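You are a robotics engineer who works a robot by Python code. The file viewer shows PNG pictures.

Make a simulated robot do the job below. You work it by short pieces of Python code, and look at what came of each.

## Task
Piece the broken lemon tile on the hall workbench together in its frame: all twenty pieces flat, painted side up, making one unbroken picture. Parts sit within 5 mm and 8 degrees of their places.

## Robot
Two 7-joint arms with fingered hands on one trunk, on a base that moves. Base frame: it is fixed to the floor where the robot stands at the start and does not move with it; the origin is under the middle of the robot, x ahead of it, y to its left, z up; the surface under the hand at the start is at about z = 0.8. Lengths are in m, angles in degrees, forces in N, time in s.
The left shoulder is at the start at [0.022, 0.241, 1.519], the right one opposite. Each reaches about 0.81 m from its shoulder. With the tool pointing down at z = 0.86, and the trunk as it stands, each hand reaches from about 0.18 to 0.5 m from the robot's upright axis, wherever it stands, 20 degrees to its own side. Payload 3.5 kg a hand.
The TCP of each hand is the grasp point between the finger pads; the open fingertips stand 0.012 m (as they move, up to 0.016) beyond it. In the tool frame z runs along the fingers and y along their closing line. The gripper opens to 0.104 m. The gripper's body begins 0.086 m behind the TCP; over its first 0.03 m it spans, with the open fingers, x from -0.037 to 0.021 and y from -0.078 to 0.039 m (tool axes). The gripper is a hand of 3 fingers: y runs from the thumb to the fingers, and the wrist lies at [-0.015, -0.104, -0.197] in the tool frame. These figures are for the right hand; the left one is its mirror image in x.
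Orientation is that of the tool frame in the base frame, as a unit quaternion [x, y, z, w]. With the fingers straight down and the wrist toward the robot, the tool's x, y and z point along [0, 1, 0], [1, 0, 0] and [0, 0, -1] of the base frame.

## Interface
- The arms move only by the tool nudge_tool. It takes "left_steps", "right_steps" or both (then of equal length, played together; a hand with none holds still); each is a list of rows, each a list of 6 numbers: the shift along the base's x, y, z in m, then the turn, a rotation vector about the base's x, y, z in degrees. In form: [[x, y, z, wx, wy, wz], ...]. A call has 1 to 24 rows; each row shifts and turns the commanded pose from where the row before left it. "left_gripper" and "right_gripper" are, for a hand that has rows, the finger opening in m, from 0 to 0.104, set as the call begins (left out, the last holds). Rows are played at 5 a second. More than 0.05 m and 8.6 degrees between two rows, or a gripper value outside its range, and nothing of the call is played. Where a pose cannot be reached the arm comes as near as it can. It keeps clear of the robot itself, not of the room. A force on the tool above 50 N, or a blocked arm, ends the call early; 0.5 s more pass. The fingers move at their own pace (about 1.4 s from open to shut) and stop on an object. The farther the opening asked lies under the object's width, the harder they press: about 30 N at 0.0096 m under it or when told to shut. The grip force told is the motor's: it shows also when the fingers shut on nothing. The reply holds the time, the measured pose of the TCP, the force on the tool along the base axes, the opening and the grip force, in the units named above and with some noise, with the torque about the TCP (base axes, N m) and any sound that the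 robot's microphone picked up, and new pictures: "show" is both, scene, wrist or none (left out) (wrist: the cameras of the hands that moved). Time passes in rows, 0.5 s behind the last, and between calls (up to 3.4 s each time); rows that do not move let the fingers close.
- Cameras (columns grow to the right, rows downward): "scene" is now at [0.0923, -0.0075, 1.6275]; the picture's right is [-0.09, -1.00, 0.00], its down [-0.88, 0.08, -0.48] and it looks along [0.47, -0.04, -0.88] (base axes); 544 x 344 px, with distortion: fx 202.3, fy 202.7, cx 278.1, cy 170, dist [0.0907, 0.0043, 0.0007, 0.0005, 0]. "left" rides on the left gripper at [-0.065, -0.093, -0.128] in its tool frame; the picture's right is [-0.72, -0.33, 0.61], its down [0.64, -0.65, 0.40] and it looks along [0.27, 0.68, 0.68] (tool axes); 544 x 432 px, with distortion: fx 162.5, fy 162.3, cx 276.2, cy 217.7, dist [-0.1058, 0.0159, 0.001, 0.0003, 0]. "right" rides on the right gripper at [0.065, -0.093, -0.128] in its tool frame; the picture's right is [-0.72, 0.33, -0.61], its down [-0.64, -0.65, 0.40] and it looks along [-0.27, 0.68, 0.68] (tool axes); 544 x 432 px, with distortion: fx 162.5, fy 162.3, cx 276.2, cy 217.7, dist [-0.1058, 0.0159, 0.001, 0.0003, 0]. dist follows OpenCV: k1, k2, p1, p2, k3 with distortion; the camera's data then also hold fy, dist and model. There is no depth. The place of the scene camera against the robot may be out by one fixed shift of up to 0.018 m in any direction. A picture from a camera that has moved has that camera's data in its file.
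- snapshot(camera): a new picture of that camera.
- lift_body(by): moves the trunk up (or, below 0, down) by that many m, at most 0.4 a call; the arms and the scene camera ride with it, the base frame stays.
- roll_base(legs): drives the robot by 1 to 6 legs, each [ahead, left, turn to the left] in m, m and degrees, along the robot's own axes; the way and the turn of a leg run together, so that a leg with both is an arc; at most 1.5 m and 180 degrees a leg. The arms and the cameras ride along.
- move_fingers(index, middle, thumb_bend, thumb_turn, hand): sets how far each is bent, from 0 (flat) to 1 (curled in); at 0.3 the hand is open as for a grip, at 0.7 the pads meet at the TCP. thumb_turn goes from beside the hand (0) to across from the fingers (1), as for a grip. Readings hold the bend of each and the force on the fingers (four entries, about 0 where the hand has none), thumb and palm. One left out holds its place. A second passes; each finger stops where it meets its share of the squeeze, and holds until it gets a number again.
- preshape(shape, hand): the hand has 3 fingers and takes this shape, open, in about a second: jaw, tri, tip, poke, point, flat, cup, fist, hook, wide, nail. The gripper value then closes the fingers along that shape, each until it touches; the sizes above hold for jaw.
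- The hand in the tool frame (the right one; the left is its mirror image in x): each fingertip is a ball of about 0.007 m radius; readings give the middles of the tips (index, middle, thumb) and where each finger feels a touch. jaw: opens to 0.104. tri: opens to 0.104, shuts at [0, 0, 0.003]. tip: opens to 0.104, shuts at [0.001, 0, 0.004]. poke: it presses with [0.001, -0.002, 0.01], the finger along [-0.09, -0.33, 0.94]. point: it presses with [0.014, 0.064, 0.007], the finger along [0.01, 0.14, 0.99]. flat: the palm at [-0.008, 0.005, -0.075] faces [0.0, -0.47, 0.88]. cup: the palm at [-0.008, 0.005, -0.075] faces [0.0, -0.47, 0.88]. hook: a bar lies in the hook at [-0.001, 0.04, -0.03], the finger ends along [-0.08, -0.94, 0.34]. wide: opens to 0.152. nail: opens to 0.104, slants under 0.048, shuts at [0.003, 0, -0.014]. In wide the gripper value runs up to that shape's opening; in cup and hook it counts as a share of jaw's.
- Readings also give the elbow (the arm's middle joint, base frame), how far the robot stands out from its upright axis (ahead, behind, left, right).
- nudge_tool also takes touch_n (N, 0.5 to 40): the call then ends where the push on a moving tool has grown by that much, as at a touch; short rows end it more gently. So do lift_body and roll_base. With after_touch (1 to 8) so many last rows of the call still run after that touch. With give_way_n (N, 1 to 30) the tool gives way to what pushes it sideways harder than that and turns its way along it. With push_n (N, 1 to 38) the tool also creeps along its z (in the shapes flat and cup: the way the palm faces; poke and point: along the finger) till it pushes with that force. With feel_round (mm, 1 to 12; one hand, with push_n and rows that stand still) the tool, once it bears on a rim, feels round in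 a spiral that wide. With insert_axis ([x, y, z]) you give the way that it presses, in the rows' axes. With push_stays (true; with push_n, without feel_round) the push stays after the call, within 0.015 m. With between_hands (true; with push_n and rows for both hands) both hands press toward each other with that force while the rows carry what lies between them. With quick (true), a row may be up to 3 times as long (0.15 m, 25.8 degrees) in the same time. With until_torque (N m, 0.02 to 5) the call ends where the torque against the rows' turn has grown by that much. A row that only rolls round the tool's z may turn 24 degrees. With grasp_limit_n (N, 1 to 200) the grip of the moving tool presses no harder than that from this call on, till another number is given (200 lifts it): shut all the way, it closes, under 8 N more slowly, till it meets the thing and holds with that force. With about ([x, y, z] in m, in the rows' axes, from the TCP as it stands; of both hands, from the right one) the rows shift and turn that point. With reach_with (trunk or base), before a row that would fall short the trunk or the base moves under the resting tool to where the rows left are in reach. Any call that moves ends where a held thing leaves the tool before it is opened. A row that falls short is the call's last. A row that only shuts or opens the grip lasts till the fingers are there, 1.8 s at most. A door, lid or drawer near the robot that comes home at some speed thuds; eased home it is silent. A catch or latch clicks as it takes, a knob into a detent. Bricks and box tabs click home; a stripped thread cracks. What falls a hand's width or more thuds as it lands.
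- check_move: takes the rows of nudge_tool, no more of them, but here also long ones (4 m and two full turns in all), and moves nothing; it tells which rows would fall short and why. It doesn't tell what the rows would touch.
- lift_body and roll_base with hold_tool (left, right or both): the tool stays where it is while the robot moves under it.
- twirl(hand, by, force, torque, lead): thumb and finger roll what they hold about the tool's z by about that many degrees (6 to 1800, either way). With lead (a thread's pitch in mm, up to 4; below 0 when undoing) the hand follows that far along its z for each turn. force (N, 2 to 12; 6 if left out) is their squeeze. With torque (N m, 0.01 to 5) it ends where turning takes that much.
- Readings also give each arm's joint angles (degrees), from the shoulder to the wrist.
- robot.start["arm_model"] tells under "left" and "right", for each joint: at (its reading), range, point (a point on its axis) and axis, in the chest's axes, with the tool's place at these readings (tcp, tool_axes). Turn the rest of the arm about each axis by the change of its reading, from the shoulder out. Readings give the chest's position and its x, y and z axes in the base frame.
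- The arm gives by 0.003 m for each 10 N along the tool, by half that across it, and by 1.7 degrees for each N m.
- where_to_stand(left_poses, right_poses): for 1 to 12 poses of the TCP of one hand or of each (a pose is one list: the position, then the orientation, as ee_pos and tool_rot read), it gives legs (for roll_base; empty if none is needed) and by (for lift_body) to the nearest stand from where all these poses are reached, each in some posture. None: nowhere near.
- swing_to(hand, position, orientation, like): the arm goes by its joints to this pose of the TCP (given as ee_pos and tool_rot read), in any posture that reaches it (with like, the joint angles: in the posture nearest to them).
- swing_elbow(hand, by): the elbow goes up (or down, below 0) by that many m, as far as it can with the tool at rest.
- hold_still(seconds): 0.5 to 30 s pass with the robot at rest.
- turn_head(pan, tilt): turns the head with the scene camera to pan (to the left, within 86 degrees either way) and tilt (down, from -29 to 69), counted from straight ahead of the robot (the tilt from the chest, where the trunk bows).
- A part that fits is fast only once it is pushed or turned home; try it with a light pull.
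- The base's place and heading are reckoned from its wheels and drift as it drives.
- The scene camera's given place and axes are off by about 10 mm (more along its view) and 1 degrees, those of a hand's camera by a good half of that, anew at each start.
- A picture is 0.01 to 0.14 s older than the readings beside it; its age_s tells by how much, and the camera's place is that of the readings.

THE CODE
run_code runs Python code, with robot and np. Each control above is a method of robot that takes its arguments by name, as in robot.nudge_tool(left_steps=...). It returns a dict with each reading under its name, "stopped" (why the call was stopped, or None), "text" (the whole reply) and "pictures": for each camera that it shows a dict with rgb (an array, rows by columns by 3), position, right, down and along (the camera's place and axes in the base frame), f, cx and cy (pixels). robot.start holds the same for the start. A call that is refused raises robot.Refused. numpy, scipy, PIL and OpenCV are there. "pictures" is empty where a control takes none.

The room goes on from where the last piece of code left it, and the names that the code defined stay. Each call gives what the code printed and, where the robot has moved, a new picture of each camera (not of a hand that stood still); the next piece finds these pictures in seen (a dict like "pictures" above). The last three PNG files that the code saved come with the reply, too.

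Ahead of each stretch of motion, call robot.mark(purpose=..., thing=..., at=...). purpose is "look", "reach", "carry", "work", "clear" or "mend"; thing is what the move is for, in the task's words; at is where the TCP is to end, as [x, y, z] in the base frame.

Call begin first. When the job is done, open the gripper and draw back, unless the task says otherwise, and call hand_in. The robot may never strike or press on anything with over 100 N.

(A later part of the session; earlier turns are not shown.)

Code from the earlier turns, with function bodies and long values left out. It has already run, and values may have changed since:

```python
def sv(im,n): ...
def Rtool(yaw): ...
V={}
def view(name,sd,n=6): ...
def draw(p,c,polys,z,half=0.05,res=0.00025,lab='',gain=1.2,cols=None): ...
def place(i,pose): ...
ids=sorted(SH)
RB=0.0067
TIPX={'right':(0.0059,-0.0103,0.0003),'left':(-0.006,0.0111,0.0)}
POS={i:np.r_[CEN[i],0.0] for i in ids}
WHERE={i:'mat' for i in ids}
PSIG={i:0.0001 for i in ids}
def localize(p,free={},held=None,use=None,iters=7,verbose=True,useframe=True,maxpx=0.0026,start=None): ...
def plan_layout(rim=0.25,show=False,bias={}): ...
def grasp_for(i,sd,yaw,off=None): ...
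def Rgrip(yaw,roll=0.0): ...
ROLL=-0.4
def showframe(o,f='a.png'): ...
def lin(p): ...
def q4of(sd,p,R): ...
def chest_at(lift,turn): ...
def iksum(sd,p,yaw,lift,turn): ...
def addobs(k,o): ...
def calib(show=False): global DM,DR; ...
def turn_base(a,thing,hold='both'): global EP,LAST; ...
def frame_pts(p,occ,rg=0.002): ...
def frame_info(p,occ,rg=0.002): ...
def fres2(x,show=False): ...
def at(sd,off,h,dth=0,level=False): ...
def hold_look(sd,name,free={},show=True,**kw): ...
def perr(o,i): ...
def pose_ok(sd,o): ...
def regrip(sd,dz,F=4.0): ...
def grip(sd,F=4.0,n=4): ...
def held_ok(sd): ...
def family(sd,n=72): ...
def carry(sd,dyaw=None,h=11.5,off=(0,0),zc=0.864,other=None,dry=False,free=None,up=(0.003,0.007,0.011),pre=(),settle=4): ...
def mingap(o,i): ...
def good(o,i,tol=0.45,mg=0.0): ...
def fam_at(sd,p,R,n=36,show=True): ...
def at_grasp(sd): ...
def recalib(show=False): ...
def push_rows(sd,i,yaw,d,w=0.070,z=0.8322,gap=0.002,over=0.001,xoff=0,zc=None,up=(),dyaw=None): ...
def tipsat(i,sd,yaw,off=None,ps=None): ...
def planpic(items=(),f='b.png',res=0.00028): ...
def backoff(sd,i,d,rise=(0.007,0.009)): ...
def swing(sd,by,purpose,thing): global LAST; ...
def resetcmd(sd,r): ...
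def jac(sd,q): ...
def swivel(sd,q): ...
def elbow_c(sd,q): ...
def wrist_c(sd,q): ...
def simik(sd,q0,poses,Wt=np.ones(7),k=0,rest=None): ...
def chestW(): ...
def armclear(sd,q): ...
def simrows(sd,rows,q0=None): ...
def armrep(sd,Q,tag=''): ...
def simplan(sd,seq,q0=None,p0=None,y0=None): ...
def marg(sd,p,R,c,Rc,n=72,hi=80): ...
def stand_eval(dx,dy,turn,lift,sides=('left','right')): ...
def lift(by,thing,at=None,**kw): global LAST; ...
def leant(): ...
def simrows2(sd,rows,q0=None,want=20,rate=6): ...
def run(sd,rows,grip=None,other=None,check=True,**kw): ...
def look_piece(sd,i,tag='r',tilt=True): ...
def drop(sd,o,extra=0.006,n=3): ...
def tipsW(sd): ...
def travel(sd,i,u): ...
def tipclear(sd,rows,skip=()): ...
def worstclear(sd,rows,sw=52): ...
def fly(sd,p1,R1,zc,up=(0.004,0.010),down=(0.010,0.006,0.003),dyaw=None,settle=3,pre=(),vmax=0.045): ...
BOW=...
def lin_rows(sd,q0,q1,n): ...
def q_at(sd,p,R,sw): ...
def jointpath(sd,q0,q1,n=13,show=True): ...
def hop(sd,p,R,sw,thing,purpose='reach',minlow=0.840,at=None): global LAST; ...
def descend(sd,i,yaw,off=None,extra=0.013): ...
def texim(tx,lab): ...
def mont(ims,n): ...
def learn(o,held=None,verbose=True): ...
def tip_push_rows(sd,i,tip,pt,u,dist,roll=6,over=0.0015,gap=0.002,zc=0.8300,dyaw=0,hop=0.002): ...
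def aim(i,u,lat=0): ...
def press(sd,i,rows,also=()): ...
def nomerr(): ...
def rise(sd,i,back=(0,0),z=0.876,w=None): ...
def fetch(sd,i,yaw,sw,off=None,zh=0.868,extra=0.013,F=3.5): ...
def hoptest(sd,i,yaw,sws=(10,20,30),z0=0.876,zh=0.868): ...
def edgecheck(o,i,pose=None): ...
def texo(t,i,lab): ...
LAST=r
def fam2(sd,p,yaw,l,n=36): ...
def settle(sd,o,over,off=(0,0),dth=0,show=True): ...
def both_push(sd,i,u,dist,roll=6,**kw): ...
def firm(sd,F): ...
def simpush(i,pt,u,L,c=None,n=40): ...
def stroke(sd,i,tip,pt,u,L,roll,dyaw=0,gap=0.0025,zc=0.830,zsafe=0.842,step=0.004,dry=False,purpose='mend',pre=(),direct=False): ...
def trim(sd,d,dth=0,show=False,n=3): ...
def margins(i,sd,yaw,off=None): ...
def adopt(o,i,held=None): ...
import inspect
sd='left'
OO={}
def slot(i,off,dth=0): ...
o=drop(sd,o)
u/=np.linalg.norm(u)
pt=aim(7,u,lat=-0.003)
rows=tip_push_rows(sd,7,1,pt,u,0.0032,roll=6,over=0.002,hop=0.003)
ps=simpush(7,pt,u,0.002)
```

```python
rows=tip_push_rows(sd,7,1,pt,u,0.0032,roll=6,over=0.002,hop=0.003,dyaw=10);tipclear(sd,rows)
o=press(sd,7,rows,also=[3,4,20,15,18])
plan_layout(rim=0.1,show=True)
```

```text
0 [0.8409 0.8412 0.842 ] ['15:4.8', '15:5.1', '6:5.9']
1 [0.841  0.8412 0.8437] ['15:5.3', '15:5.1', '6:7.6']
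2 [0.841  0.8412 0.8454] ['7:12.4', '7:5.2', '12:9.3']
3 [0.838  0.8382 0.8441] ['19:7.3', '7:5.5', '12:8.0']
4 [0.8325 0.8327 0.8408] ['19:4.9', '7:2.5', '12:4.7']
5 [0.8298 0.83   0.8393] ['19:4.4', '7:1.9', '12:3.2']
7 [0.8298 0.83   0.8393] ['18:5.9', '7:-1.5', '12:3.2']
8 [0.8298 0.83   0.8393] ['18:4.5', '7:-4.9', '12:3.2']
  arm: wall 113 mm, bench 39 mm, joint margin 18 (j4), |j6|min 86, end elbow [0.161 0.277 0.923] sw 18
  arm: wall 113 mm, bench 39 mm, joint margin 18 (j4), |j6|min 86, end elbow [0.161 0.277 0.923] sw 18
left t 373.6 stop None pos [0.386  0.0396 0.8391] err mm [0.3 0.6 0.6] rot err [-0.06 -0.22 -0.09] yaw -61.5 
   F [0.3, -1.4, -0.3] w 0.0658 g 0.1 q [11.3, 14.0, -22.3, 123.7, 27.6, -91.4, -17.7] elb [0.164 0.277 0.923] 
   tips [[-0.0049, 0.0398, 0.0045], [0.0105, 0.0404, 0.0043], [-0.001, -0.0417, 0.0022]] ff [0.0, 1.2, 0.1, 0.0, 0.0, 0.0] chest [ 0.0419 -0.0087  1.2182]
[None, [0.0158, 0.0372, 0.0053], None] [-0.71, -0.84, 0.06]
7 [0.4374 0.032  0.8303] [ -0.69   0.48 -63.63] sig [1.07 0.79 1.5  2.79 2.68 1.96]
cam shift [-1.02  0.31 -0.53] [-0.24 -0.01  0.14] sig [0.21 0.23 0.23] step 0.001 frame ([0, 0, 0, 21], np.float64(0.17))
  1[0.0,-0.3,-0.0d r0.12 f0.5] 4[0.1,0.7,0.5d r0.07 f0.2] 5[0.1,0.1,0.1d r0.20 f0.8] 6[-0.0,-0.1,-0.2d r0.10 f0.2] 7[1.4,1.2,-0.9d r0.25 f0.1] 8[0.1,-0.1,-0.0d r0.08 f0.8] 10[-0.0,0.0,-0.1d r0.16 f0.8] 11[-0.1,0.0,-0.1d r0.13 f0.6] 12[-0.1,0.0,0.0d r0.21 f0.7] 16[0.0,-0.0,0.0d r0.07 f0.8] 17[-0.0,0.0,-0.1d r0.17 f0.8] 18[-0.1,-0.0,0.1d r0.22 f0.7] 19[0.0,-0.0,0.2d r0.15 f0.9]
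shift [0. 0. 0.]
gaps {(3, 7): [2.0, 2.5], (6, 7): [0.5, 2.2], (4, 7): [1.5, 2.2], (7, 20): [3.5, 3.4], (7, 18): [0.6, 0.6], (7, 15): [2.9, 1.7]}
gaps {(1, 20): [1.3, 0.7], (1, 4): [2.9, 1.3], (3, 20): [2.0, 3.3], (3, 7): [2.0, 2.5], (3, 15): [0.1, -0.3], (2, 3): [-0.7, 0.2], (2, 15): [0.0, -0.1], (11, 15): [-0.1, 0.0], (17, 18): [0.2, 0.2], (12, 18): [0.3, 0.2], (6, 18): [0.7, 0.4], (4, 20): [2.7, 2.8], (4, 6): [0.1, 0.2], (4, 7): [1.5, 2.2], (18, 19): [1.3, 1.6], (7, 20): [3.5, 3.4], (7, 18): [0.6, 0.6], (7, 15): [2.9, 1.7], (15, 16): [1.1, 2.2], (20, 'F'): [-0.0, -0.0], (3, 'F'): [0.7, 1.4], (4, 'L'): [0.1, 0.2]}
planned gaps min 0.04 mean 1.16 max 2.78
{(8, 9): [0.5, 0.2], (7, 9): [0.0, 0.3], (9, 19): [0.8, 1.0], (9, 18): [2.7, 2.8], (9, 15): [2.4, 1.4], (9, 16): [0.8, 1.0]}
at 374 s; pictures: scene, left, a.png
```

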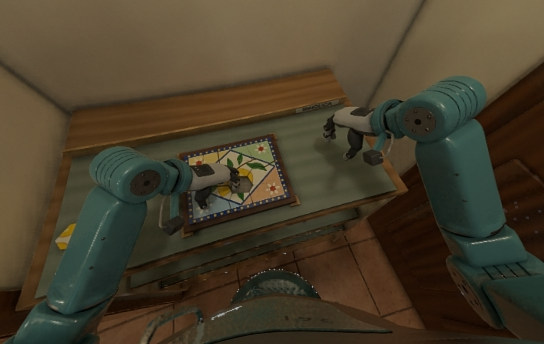

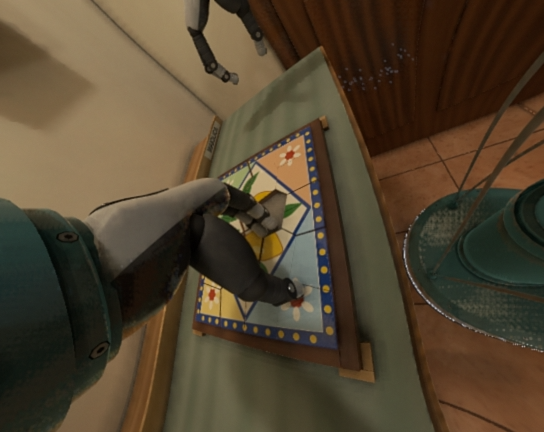

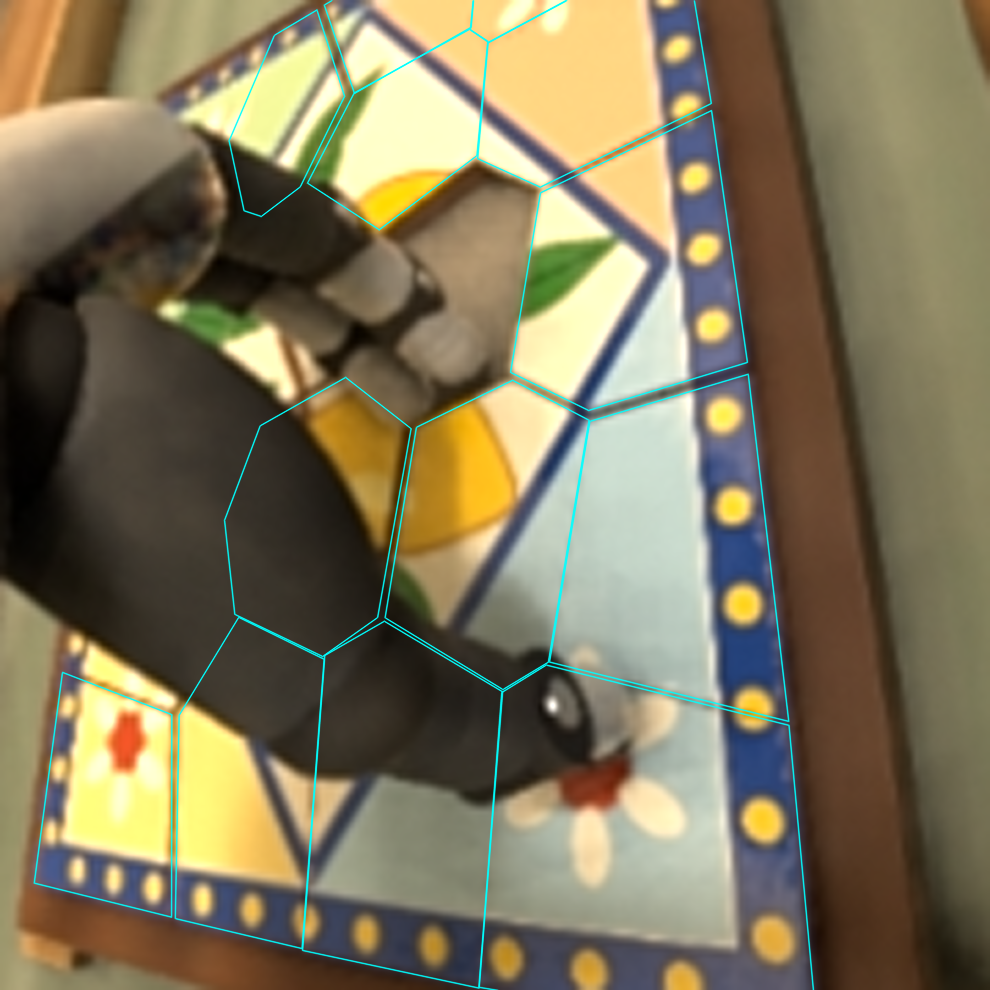

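```python
POS[7]=POS[7]+np.array([0.0014,0.0012,-0.9])
k='side_%d'%len(V);nb=[j for j in ids if WHERE[j]=='frame'];fr={j:(0.0003,0.6) for j in nb};fr[7]=(0.001,1.5)
oR=localize(view(k,'right'),free=fr);showframe(oR,'b.png')
if 7 in oR['P']: print(oR['sig'][7],oR['infos'][7]['rel'])
```

```text
cam shift [-0.52 -1.04  0.08] [-0.07  0.08  0.09] sig [0.34 0.27 0.34] step 0.001 frame None
  1[-0.1,-0.0,-0.1d r0.22 f0.8] 2[0.0,-0.1,0.0d r0.18 f0.8] 3[0.1,-0.1,-0.3d r0.10 f0.8] 5[-0.1,0.1,0.1d r0.15 f0.9] 6[-0.1,0.1,-0.0d r0.16 f0.7] 7[0.6,0.5,0.9d r0.27 f0.8] 8[0.0,0.0,-0.1d r0.08 f0.9] 10[0.0,-0.0,-0.3d r0.17 f0.8] 11[0.1,0.0,-0.1d r0.06 f0.8] 13[-0.1,0.0,-0.1d r0.07 f0.7] 14[0.1,0.1,-0.1d r0.15 f0.7] 15[-0.0,0.1,0.4d r0.14 f0.8] 16[0.1,-0.1,-0.0d r0.07 f0.8] 17[-0.1,0.0,-0.0d r0.18 f0.8] 18[-0.0,0.1,0.1d r0.22 f0.8] 19[-0.0,0.1,0.1d r0.18 f0.8] 20[0.1,-0.2,0.1d r0.14 f0.8]
[0.0007 0.0007 0.     0.0003 0.0003 0.0231] 0.2729026270700499
at 374 s; pictures: b.png
```

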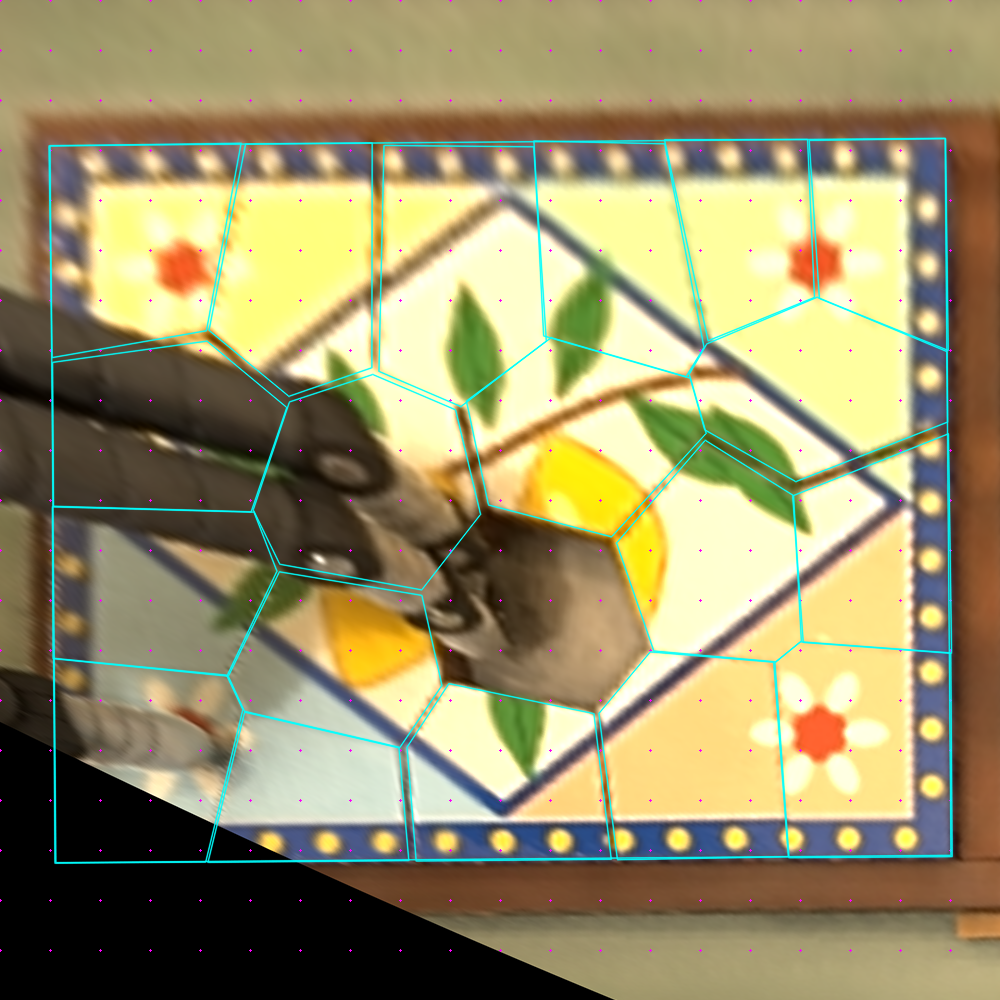

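```python
rows=np.array([[0.0016,0.0001,0,0,0,0],[0]*6,[0]*6,[0]*6],float)
o=press(sd,7,rows,also=[3,4,20,15,18])
hoptest(sd,9,57,sws=(0,8,16,25),z0=0.876,zh=0.87)
```

```text
left t 374.5 stop None pos [0.3866 0.0383 0.8388] err mm [-0.7 -0.8  0.3] rot err [-0.08 -0.1  -0.33] yaw -61.7 
   F [-2.3, -2.1, 0.4] w 0.0664 g 0.0 q [11.5, 14.0, -22.2, 123.4, 27.9, -91.4, -17.9] elb [0.163 0.279 0.925] 
   tips [[-0.0049, 0.0398, 0.0045], [0.0113, 0.0405, 0.0033], [-0.001, -0.0417, 0.0022]] ff [0.0, 2.6, 0.0, 0.0, 0.0, 0.0] chest [ 0.0418 -0.0089  1.2182]
[None, [0.0164, 0.0393, 0.0051], None] [-2.11, -1.77, -0.04]
cam shift [-1.13  0.1  -0.35] [-0.2   0.01  0.07] sig [0.21 0.23 0.23] step 0.000 frame ([0, 0, 0, 21], np.float64(0.17))
  1[0.0,-0.2,-0.0d r0.12 f0.5] 4[0.1,0.1,0.1d r0.08 f0.2] 5[0.1,0.1,0.1d r0.20 f0.8] 6[-0.1,0.0,-0.0d r0.10 f0.2] 7[1.0,0.0,0.3d r0.28 f0.1] 8[0.1,-0.0,-0.0d r0.08 f0.8] 10[-0.0,0.0,-0.1d r0.16 f0.8] 11[-0.0,0.0,-0.1d r0.13 f0.6] 12[-0.1,0.0,0.1d r0.21 f0.7] 16[0.1,-0.0,-0.0d r0.07 f0.8] 17[-0.0,0.0,-0.0d r0.18 f0.8] 18[-0.0,0.0,0.1d r0.23 f0.7] 19[0.0,-0.0,0.2d r0.15 f0.9]
shift [0. 0. 0.]
gaps {(3, 7): [1.4, 1.5], (6, 7): [0.1, 1.6], (4, 7): [0.3, 0.5], (7, 20): [1.5, 1.9], (7, 18): [1.5, 2.2], (7, 15): [3.5, 2.8]}
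gaps {(1, 20): [1.3, 0.7], (1, 4): [2.7, 1.3], (3, 20): [2.0, 3.3], (3, 7): [1.4, 1.5], (3, 15): [0.1, -0.3], (2, 3): [-0.7, 0.2], (2, 15): [0.0, -0.1], (11, 15): [-0.1, 0.0], (17, 18): [0.2, 0.2], (12, 18): [0.3, 0.2], (6, 18): [0.7, 0.4], (4, 20): [2.6, 2.7], (4, 6): [0.3, 0.3], (4, 7): [0.3, 0.5], (18, 19): [1.3, 1.6], (7, 20): [1.5, 1.9], (7, 18): [1.5, 2.2], (7, 15): [3.5, 2.8], (15, 16): [1.1, 2.2], (20, 'F'): [-0.0, -0.0], (3, 'F'): [0.7, 1.4], (4, 'L'): [0.1, 0.1]}
  arm: wall 122 mm, bench 54 mm, joint margin 7 (j4), |j6|min 99, end elbow [0.087 0.235 0.913] sw -0
   sw 0 [  -2.   -1.   22.  137.  -24. -100.   36.] low 0.858 high 0.881 xmax 0.443
  arm: wall 119 mm, bench 54 mm, joint margin 7 (j4), |j6|min 99, end elbow [0.081 0.268 0.916] sw 7
   sw 8 [  -4.    6.   19.  137.  -20. -103.   42.] low 0.851 high 0.877 xmax 0.430
  arm: wall 106 mm, bench 54 mm, joint margin 7 (j4), |j6|min 99, end elbow [0.078 0.301 0.923] sw 15
   sw 16 [  -6.   12.   16.  137.  -16. -105.   49.] low 0.842 high 0.877 xmax 0.419
  arm: wall 86 mm, bench 55 mm, joint margin 7 (j4), |j6|min 99, end elbow [0.078 0.344 0.938] sw 25
   sw 25 [  -8.   21.   12.  137.  -11. -108.   59.] low 0.831 high 0.877 xmax 0.405
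at 375 s; pictures: scene, a.png
```

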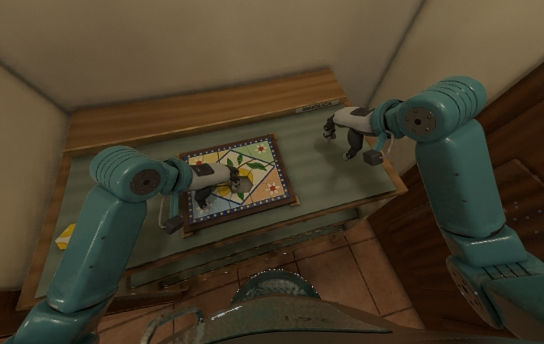

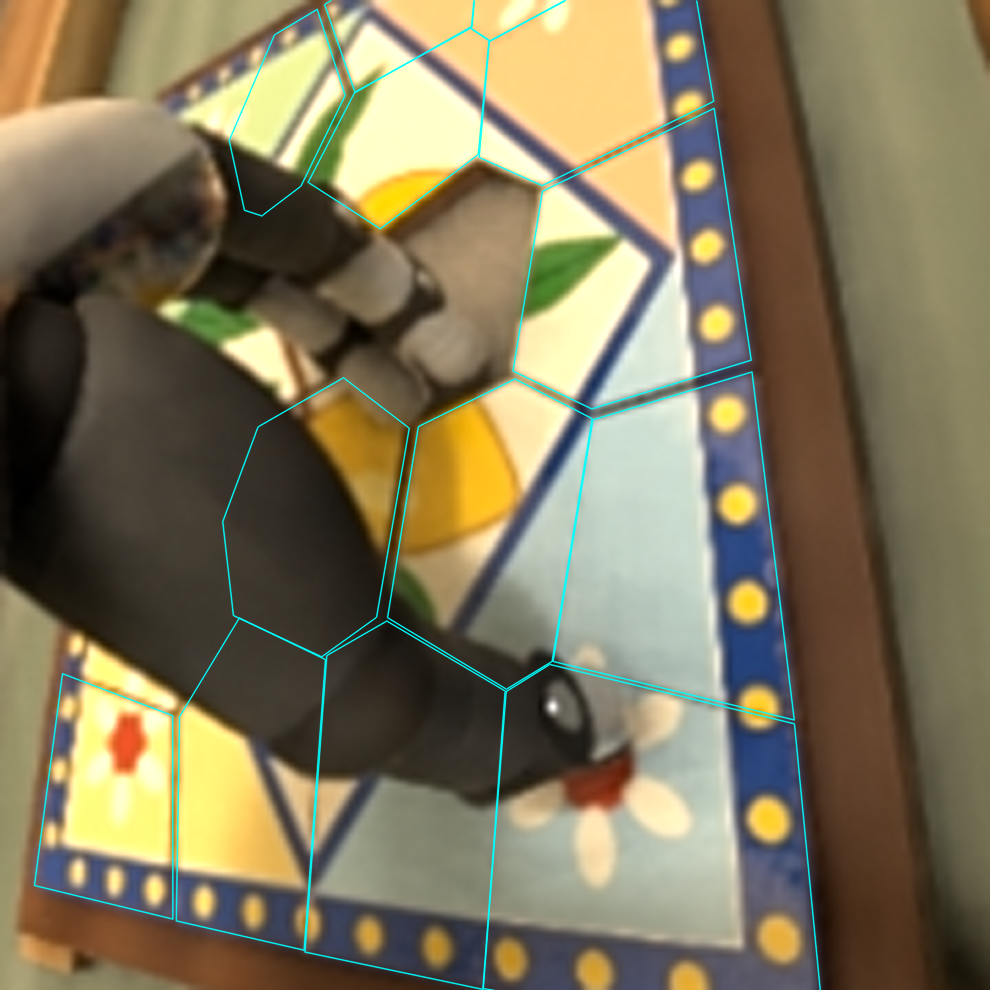

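```python
POS[7]=POS[7]+np.array([0.001,0,0.3]);PSIG[7]=0.0008
o=rise(sd,7,(-0.003,-0.002),z=0.876)
g=grasp_for(9,sd,57,0.001);q1=q_at(sd,np.r_[g['tcp'],0.87],Rgrip(57,ROLL),8);P,low=jointpath(sd,np.array(LAST[sd+'_joint angles']),q1,show=False)
print(np.round(P[::2],3),np.round(low.min(),3))
print(np.round([np.r_[g['tcp'],0]+Rtool(57)@[TIPX[sd][k],((g['w']+0.013)/2+RB)*(1 if k<2 else -1),0] for k in range(3)],4))
oo=OO['v7_189'];sv(draw(oo['cam'],POS[9][:2],[place(9,POS[9])],0.8113,0.07,0.0002,gain=1.5),'a.png');print(POS[9])
edgecheck(oo,9)
```

```text
left t 375.7 stop None pos [0.3834 0.0362 0.878 ] err mm [-0.9 -0.9  1.6] rot err [-0.04 -0.33 -0.09] yaw -61.4 
   F [0.5, 0.2, 0.2] w 0.0664 g 0.1 q [15.0, 12.3, -21.3, 128.4, 28.7, -99.7, -15.0] elb [0.177 0.267 0.923] 
   tips [[-0.0049, 0.0398, 0.0045], [0.0109, 0.0413, 0.0033], [-0.001, -0.0417, 0.0022]] ff [0.1, 0.0, 0.0, 0.0, 0.0, 0.1] chest [ 0.0419 -0.0087  1.2184]
cam shift [-1.23 -0.2   0.38] [-0.15 -0.01  0.09] sig [0.29 0.29 0.27] step 0.001 frame ([0, 2, 0, 22], np.float64(0.14))
  1[-0.0,-0.1,-0.0d r0.23 f0.2] 4[-0.0,-0.0,0.1d r0.14 f0.1] 5[0.0,0.1,0.1d r0.20 f0.8] 6[-0.1,0.0,0.0d r0.10 f0.3] 7[0.7,0.0,0.6d r0.11 f0.4] 8[0.0,-0.0,-0.0d r0.08 f0.8] 10[-0.0,0.0,-0.1d r0.18 f0.8] 11[-0.1,0.0,-0.1d r0.19 f0.6] 12[-0.0,0.0,0.1d r0.19 f0.8] 16[0.1,-0.0,-0.0d r0.07 f0.8] 17[-0.0,0.0,0.1d r0.17 f0.8] 18[0.0,0.1,-0.1d r0.16 f0.7] 19[-0.0,0.0,0.1d r0.14 f0.8]
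gaps {(3, 7): [-0.4, 0.1], (6, 7): [0.7, 2.4], (4, 7): [-0.4, 0.1], (7, 20): [0.1, 0.1], (7, 18): [3.6, 3.5], (7, 15): [3.4, 2.2]}
  arm: wall 119 mm, bench 55 mm, joint margin 7 (j4), |j6|min 100, end elbow [0.081 0.268 0.917] sw 8
[[0.383 0.038 0.879]
 [0.405 0.076 0.877]
 [0.421 0.123 0.873]
 [0.428 0.176 0.87 ]
 [0.426 0.234 0.867]
 [0.412 0.295 0.866]
 [0.387 0.358 0.87 ]] 0.851
[[0.4119 0.3857 0.    ]
 [0.3976 0.395  0.    ]
 [0.3666 0.3269 0.    ]]
[0.3855 0.3579 0.    ]
edges out of outline, mm ['16:-0.14(14) turn 0.1', '8:-0.09(9)', '19:-0.15(17) turn -0.5', '7:-0.13(8)', '15:-0.32(16) turn -0.2']
at 376 s; pictures: scene, left, a.png
```

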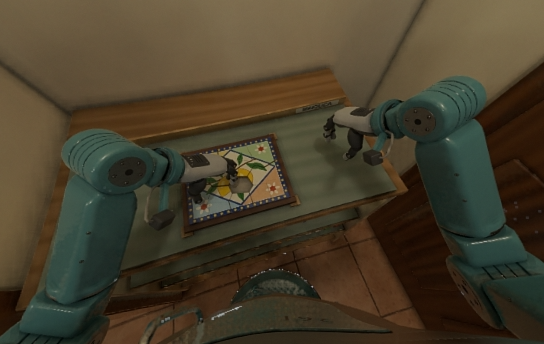

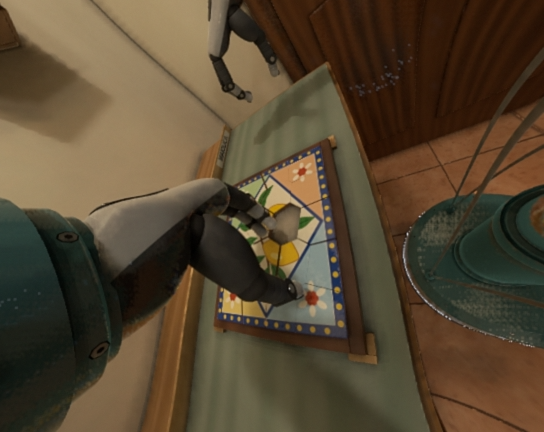

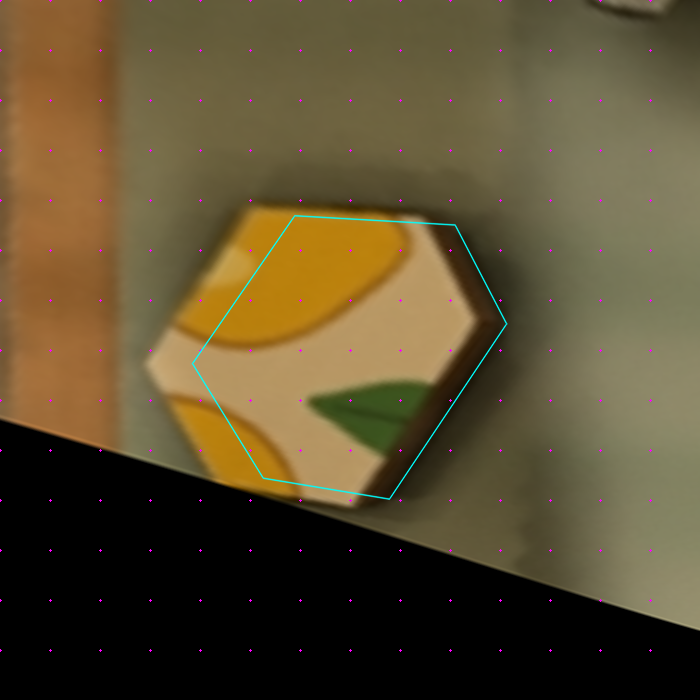

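```python
plan_layout(rim=0.1,show=True)
o=fetch(sd,9,57,8,off=0.001,zh=0.87,extra=0.012,F=4.5)
```

```text
planned gaps min 1.03 mean 1.63 max 2.00
{(8, 9): [1.9, 1.5], (7, 9): [1.6, 1.7], (9, 19): [1.2, 1.5], (9, 18): [1.8, 1.9], (9, 15): [1.9, 1.0], (9, 16): [1.6, 2.0]}
  arm: wall 119 mm, bench 55 mm, joint margin 7 (j4), |j6|min 100, end elbow [0.081 0.268 0.917] sw 8
lowest tip 0.8506
left t 377.4 stop None pos [0.3883 0.357  0.8697] err mm [ 1.2 -0.4  0.1] rot err [-0.14 -0.06  0.05] yaw 57.4 
   F [0.0, -0.4, -0.5] w 0.0664 g 0.0 q [-3.2, 4.2, 19.4, 137.0, -20.9, -102.6, 40.7] elb [0.081 0.259 0.916] 
   tips [[-0.0049, 0.0398, 0.0045], [0.0109, 0.0413, 0.0033], [-0.001, -0.0417, 0.0022]] ff [0.0, 0.0, 0.1, 0.0, 0.0, 0.0] chest [ 0.0421 -0.0087  1.2177]
cam shift [-0.93 -0.41 -0.5 ] [-0.07  0.14  0.07] sig [0.65 0.67 0.68] step 0.001 frame None
  9[0.6,0.3,-0.0d r0.11 f0.8]
clear mm {9: (4.5, 2)} rows 8
  arm: wall 121 mm, bench 82 mm, joint margin 9 (j4), |j6|min 92, end elbow [0.061 0.254 0.916] sw 5
  arm: wall 122 mm, bench 82 mm, joint margin 9 (j4), |j6|min 90, end elbow [0.065 0.23  0.914] sw -0
left t 379.1 stop None pos [0.3898 0.3593 0.824 ] err mm [ 0.3  1.2 -0.4] rot err [-0.11  0.16 -0.11] yaw 57.2 
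   F [-0.5, -0.5, 0.1] w 0.0596 g 0.1 q [-10.0, 13.1, 12.6, 130.3, -16.5, -96.4, 56.4] elb [0.057 0.309 0.929] 
   tips [[-0.0061, 0.0371, 0.0043], [0.0107, 0.0366, 0.0039], [-0.0001, -0.0384, 0.0032]] ff [0.1, 0.0, 0.1, 0.0, 0.0, 0.1] chest [ 0.0419 -0.0087  1.2186]
cam shift [-0.66 -0.15  0.19] [0.04 0.08 0.06] sig [0.62 0.67 0.63] step 0.000 frame None
  9[0.4,0.1,-0.2d r0.13 f0.7]
tool error mm [0.14 0.21 1.04] [ 0.24 -0.06  0.04] None
left t 380.4 stop None pos [0.3904 0.3581 0.8243] err mm [0.9 0.  1.2] rot err [-0.11  0.16 -0.11] yaw 57.2 
   F [-0.5, -1.3, 1.0] w 0.0425 g 4.5 q [-9.9, 13.1, 12.6, 130.1, -16.4, -96.3, 56.4] elb [0.059 0.313 0.927] 
   tips [[-0.0061, 0.0259, 0.0034], [0.011, 0.0276, 0.0046], [0.0004, -0.0324, 0.0032]] ff [1.6, 1.5, 0.1, 0.0, 4.5, 0.1] chest [ 0.0418 -0.0089  1.2185]
[[-0.0062, 0.0208, 0.004], [0.0114, 0.0218, 0.0047], [-0.0009, -0.0289, 0.0058]]
cam shift [-0.01  0.08  0.32] [ 0.02 -0.01 -0.  ] sig [0.86 0.86 0.71] step 0.001 frame None
  9[0.2,-0.9,0.9d r0.15 f0.5]
in hand [ 1.08 -3.05  2.38] tool [0.3892 0.3592 0.8239]
True
edges out of outline, mm ['16:-0.29(12) turn 0.2', '8:-0.15(9)', '19:0.02(4)']
at 380 s; pictures: scene, left, a.png
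```

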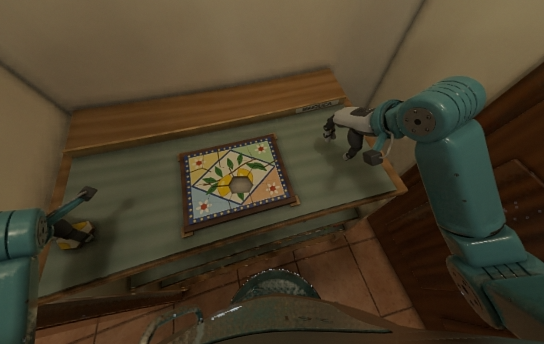

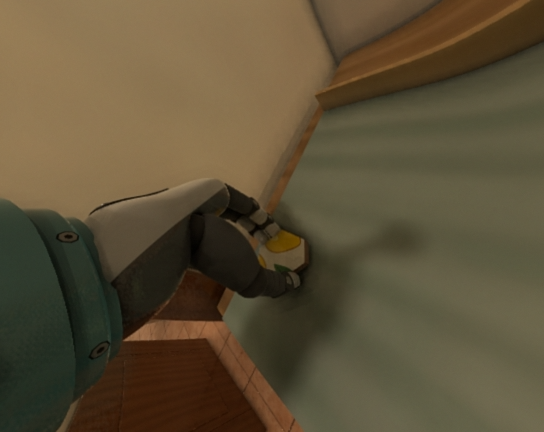

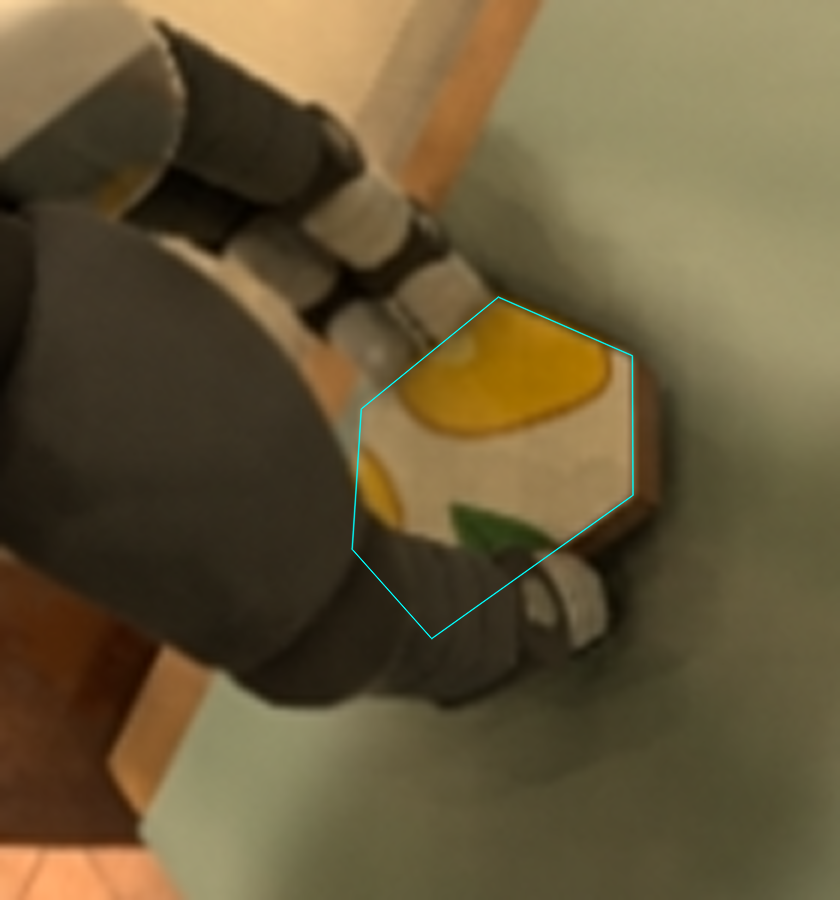

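```python
rows=carry(sd,dyaw=-68,h=13.5,off=(0.1,0.4),zc=0.862,dry=True)
for f_ in (simrows,simrows2):
    Q=f_(sd,rows);armrep(sd,Q);print(np.round(Q[::5]),len(rows))
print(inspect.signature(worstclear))
```

```text
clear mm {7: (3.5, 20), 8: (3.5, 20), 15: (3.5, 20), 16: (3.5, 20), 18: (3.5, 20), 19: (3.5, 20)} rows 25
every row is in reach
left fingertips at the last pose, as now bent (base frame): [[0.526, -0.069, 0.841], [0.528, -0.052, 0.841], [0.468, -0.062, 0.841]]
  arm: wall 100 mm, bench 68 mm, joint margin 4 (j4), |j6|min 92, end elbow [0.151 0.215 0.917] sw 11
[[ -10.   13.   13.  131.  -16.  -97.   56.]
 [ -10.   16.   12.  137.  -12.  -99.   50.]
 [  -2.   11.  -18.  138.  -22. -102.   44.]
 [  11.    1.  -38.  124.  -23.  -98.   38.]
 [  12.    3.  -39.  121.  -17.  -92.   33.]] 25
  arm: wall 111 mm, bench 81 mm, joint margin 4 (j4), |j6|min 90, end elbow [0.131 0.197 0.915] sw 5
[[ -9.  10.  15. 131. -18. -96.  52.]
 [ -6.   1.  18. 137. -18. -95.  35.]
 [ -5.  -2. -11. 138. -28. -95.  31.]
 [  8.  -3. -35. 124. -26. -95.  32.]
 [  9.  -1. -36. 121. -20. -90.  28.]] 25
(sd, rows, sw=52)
at 380 s; pictures: scene
```

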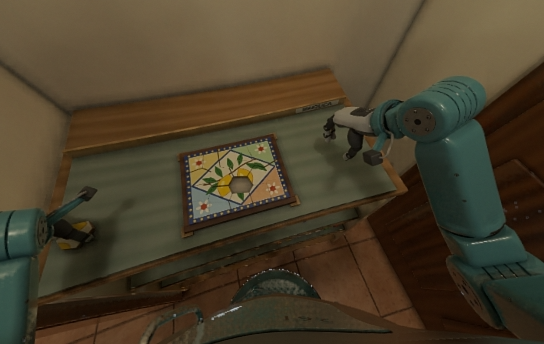

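```python
print(BOW);BOW0=[np.array(b).copy() for b in BOW]
BOW=[np.array([0.045,-0.02]),np.array([0.03,0.0])]
rows=carry(sd,dyaw=-68,h=13.5,off=(0.1,0.4),zc=0.860,dry=True)
for f_ in (simrows,simrows2):
    Q=f_(sd,rows);armrep(sd,Q);print(np.round(Q[::5]),len(rows))
print(worstclear(sd,rows),worstclear(sd,rows,35))
```

```text
[array([0., 0.]), array([0., 0.])]
clear mm {7: (3.5, 20), 8: (3.5, 20), 15: (3.5, 20), 16: (3.5, 20), 18: (3.5, 20), 19: (3.5, 20)} rows 25
every row is in reach
left fingertips at the last pose, as now bent (base frame): [[0.526, -0.069, 0.841], [0.528, -0.052, 0.841], [0.468, -0.062, 0.841]]
  arm: wall 100 mm, bench 68 mm, joint margin 9 (j4), |j6|min 92, end elbow [0.154 0.218 0.917] sw 12
[[ -10.   13.   13.  131.  -16.  -97.   56.]
 [  -7.   16.   10.  134.  -13.  -99.   50.]
 [   4.   11.  -18.  133.  -20. -102.   45.]
 [  13.    2.  -38.  122.  -21.  -97.   38.]
 [  12.    4.  -40.  121.  -16.  -92.   34.]] 25
  arm: wall 111 mm, bench 81 mm, joint margin 9 (j4), |j6|min 90, end elbow [0.131 0.197 0.915] sw 5
[[ -9.  10.  15. 131. -18. -96.  52.]
 [ -3.   1.  17. 134. -20. -95.  35.]
 [  0.  -3. -10. 133. -28. -95.  30.]
 [  9.  -3. -34. 122. -25. -95.  32.]
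 [  9.  -1. -36. 121. -20. -90.  28.]] 25
(np.float64(0.005877766807680276), 10, 50) (np.float64(0.03884027406491271), 10, 40)
at 380 s; pictures: scene
```

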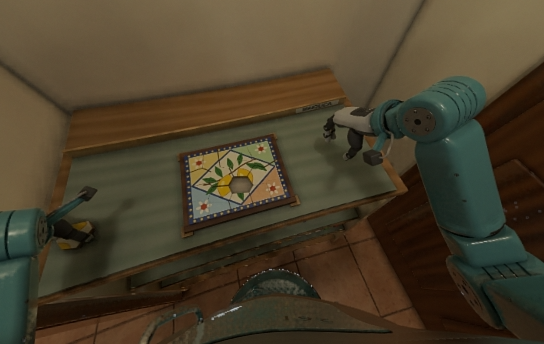

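```python
o=carry(sd,dyaw=-68,h=13.5,off=(0.1,0.4),zc=0.860,settle=3)
BOW=BOW0
```

```text
clear mm {7: (3.5, 20), 8: (3.5, 20), 15: (3.5, 20), 16: (3.5, 20), 18: (3.5, 20), 19: (3.5, 20)} rows 24
  arm: wall 100 mm, bench 68 mm, joint margin 9 (j4), |j6|min 92, end elbow [0.154 0.218 0.917] sw 12
  arm: wall 111 mm, bench 81 mm, joint margin 9 (j4), |j6|min 90, end elbow [0.131 0.197 0.915] sw 5
left t 385.3 stop None pos [ 0.4045 -0.0148  0.8453] err mm [-0.7  2.4  0.8] rot err [0.08 0.05 0.13] yaw -11.5 
   F [-0.1, -0.7, -0.6] w 0.0413 g 4.6 q [17.4, 9.6, -45.4, 120.7, -11.8, -94.1, 42.3] elb [0.182 0.242 0.923] 
   tips [[-0.0061, 0.0259, 0.0034], [0.011, 0.0276, 0.0046], [-0.0013, -0.0321, 0.0038]] ff [2.7, 1.8, 0.1, 0.1, 4.6, 0.0] chest [ 0.0419 -0.0087  1.2186]
[[-0.0058, 0.0211, 0.0044], [0.0109, 0.0214, 0.0035], [-0.001, -0.0259, 0.0043]]
cam shift [-0.48  0.64  0.28] [-0.11 -0.07  0.11] sig [0.16 0.2  0.16] step 0.000 frame ([0, 21, 0, 10], np.float64(0.1))
  2[0.0,-0.1,0.1d r0.22 f0.5] 5[-0.1,0.1,0.1d r0.14 f0.9] 6[0.1,-0.1,-0.1d r0.07 f0.5] 8[0.0,-0.0,-0.1d r0.08 f0.9] 10[-0.0,-0.0,-0.2d r0.12 f0.8] 11[0.1,0.0,0.0d r0.06 f0.8] 12[-0.1,-0.0,-0.0d r0.11 f0.8] 13[-0.0,-0.0,-0.1d r0.09 f0.7] 14[0.0,0.0,0.0d r0.14 f0.7] 15[-0.0,0.0,0.2d r0.11 f0.3] 16[0.0,-0.1,0.1d r0.06 f0.8] 17[-0.0,-0.0,-0.0d r0.17 f0.8] 18[0.1,-0.0,0.1d r0.09 f0.2] 19[-0.0,0.0,0.1d r0.24 f0.7]
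  held moved (world axes) [ 0.19 -0.37  0.04] [-0.34  0.3   0.46] rel 0.22 frac 0.52 sig [0.29 0.21 0.35 0.94 1.07 0.68]
piece 9 vs target: xy mm [-2.73  0.09] bottom over floor 12.85 rot [-0.47  0.3   0.66]
gaps {(8, 9): [0.0, -0.1], (7, 9): [3.0, 3.5], (9, 19): [-1.3, -1.4], (9, 18): [1.2, 1.1], (9, 15): [4.8, 3.6], (9, 16): [2.7, 2.8]}
err [-2.76  0.05 12.85  0.67]
at 385 s; pictures: scene, left, a.png
```

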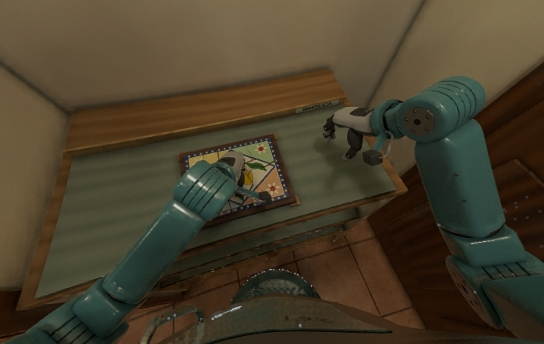

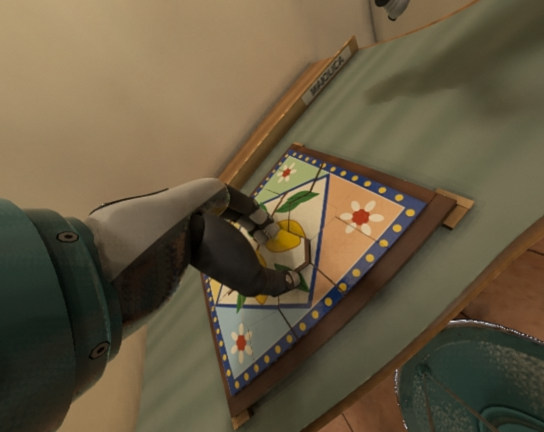

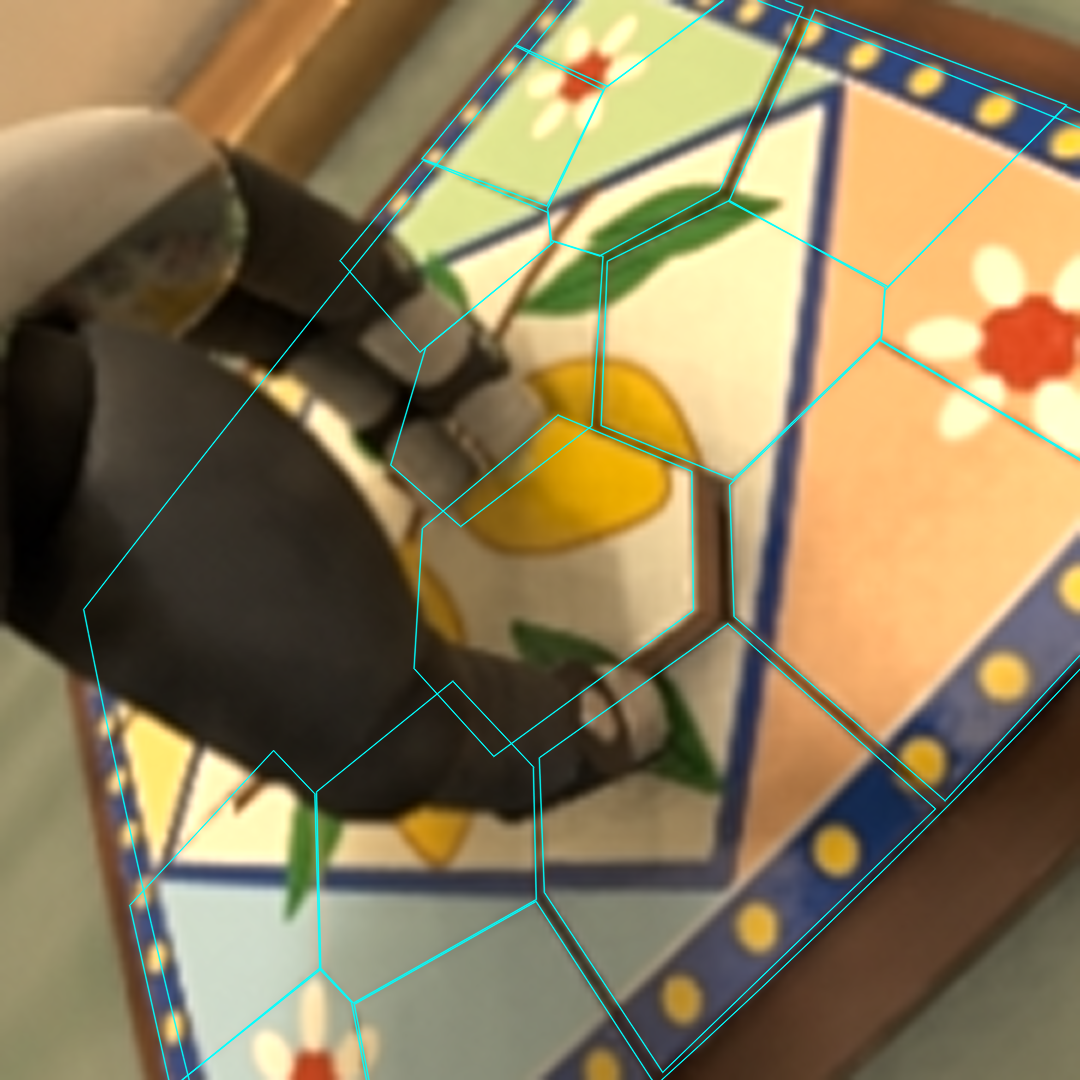

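```python
o=settle(sd,o,11.3,off=(0.0,0.5))
print(mingap(o,9))
```

```text
left t 386.4 stop None pos [ 0.4084 -0.0168  0.8438] err mm [ 0.5 -0.1  0.8] rot err [-0.01 -0.02  0.31] yaw -12.0 
   F [0.3, 0.0, -0.4] w 0.0413 g 4.2 q [20.1, 11.8, -47.8, 120.0, -9.3, -94.1, 45.4] elb [0.193 0.25  0.93 ] 
   tips [[-0.0061, 0.0259, 0.0034], [0.011, 0.0276, 0.0046], [-0.0013, -0.0321, 0.0038]] ff [2.8, 1.8, 0.0, 0.0, 4.5, 0.0] chest [ 0.0419 -0.0087  1.2183]
[[-0.0055, 0.0206, 0.0039], [0.0111, 0.0215, 0.0046], [-0.0017, -0.0256, 0.0039]] [0.06, -0.25, -0.59]
cam shift [-0.64 -0.74  0.04] [-0.15 -0.05  0.18] sig [0.16 0.19 0.16] step 0.001 frame ([0, 21, 0, 10], np.float64(0.12))
  2[-0.0,-0.0,0.1d r0.23 f0.5] 4[0.0,-0.0,-0.0d r0.20 f0.1] 5[-0.1,0.1,0.1d r0.14 f0.9] 6[0.1,-0.1,0.0d r0.08 f0.6] 8[-0.0,0.0,-0.1d r0.09 f0.9] 10[-0.0,-0.0,-0.2d r0.12 f0.8] 11[0.1,0.0,0.1d r0.06 f0.8] 12[-0.1,-0.0,0.0d r0.11 f0.8] 13[-0.0,-0.1,-0.1d r0.08 f0.7] 14[0.0,-0.0,-0.0d r0.13 f0.7] 15[-0.0,0.0,0.3d r0.10 f0.2] 16[0.1,-0.1,0.0d r0.07 f0.8] 17[-0.0,0.0,-0.0d r0.17 f0.8] 18[0.1,-0.1,-0.1d r0.10 f0.3] 19[-0.0,0.1,0.1d r0.22 f0.7]
  held moved (world axes) [ 0.2  -0.4   0.03] [-0.33  0.3   0.51] rel 0.21 frac 0.52 sig [0.29 0.21 0.35 0.94 1.07 0.67]
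piece 9 vs target: xy mm [ 0.29 -1.21] bottom over floor 11.19 rot [-0.5   0.29  0.2 ]
gaps {(8, 9): [1.0, 0.7], (7, 9): [2.4, 2.7], (9, 19): [1.8, 2.0], (9, 18): [3.1, 3.1], (9, 15): [1.3, 0.5], (9, 16): [0.4, 0.7]}
err [ 0.26 -1.26 11.19  0.2 ]
0.37219565978599184
at 386 s; pictures: scene, left, a.png
```

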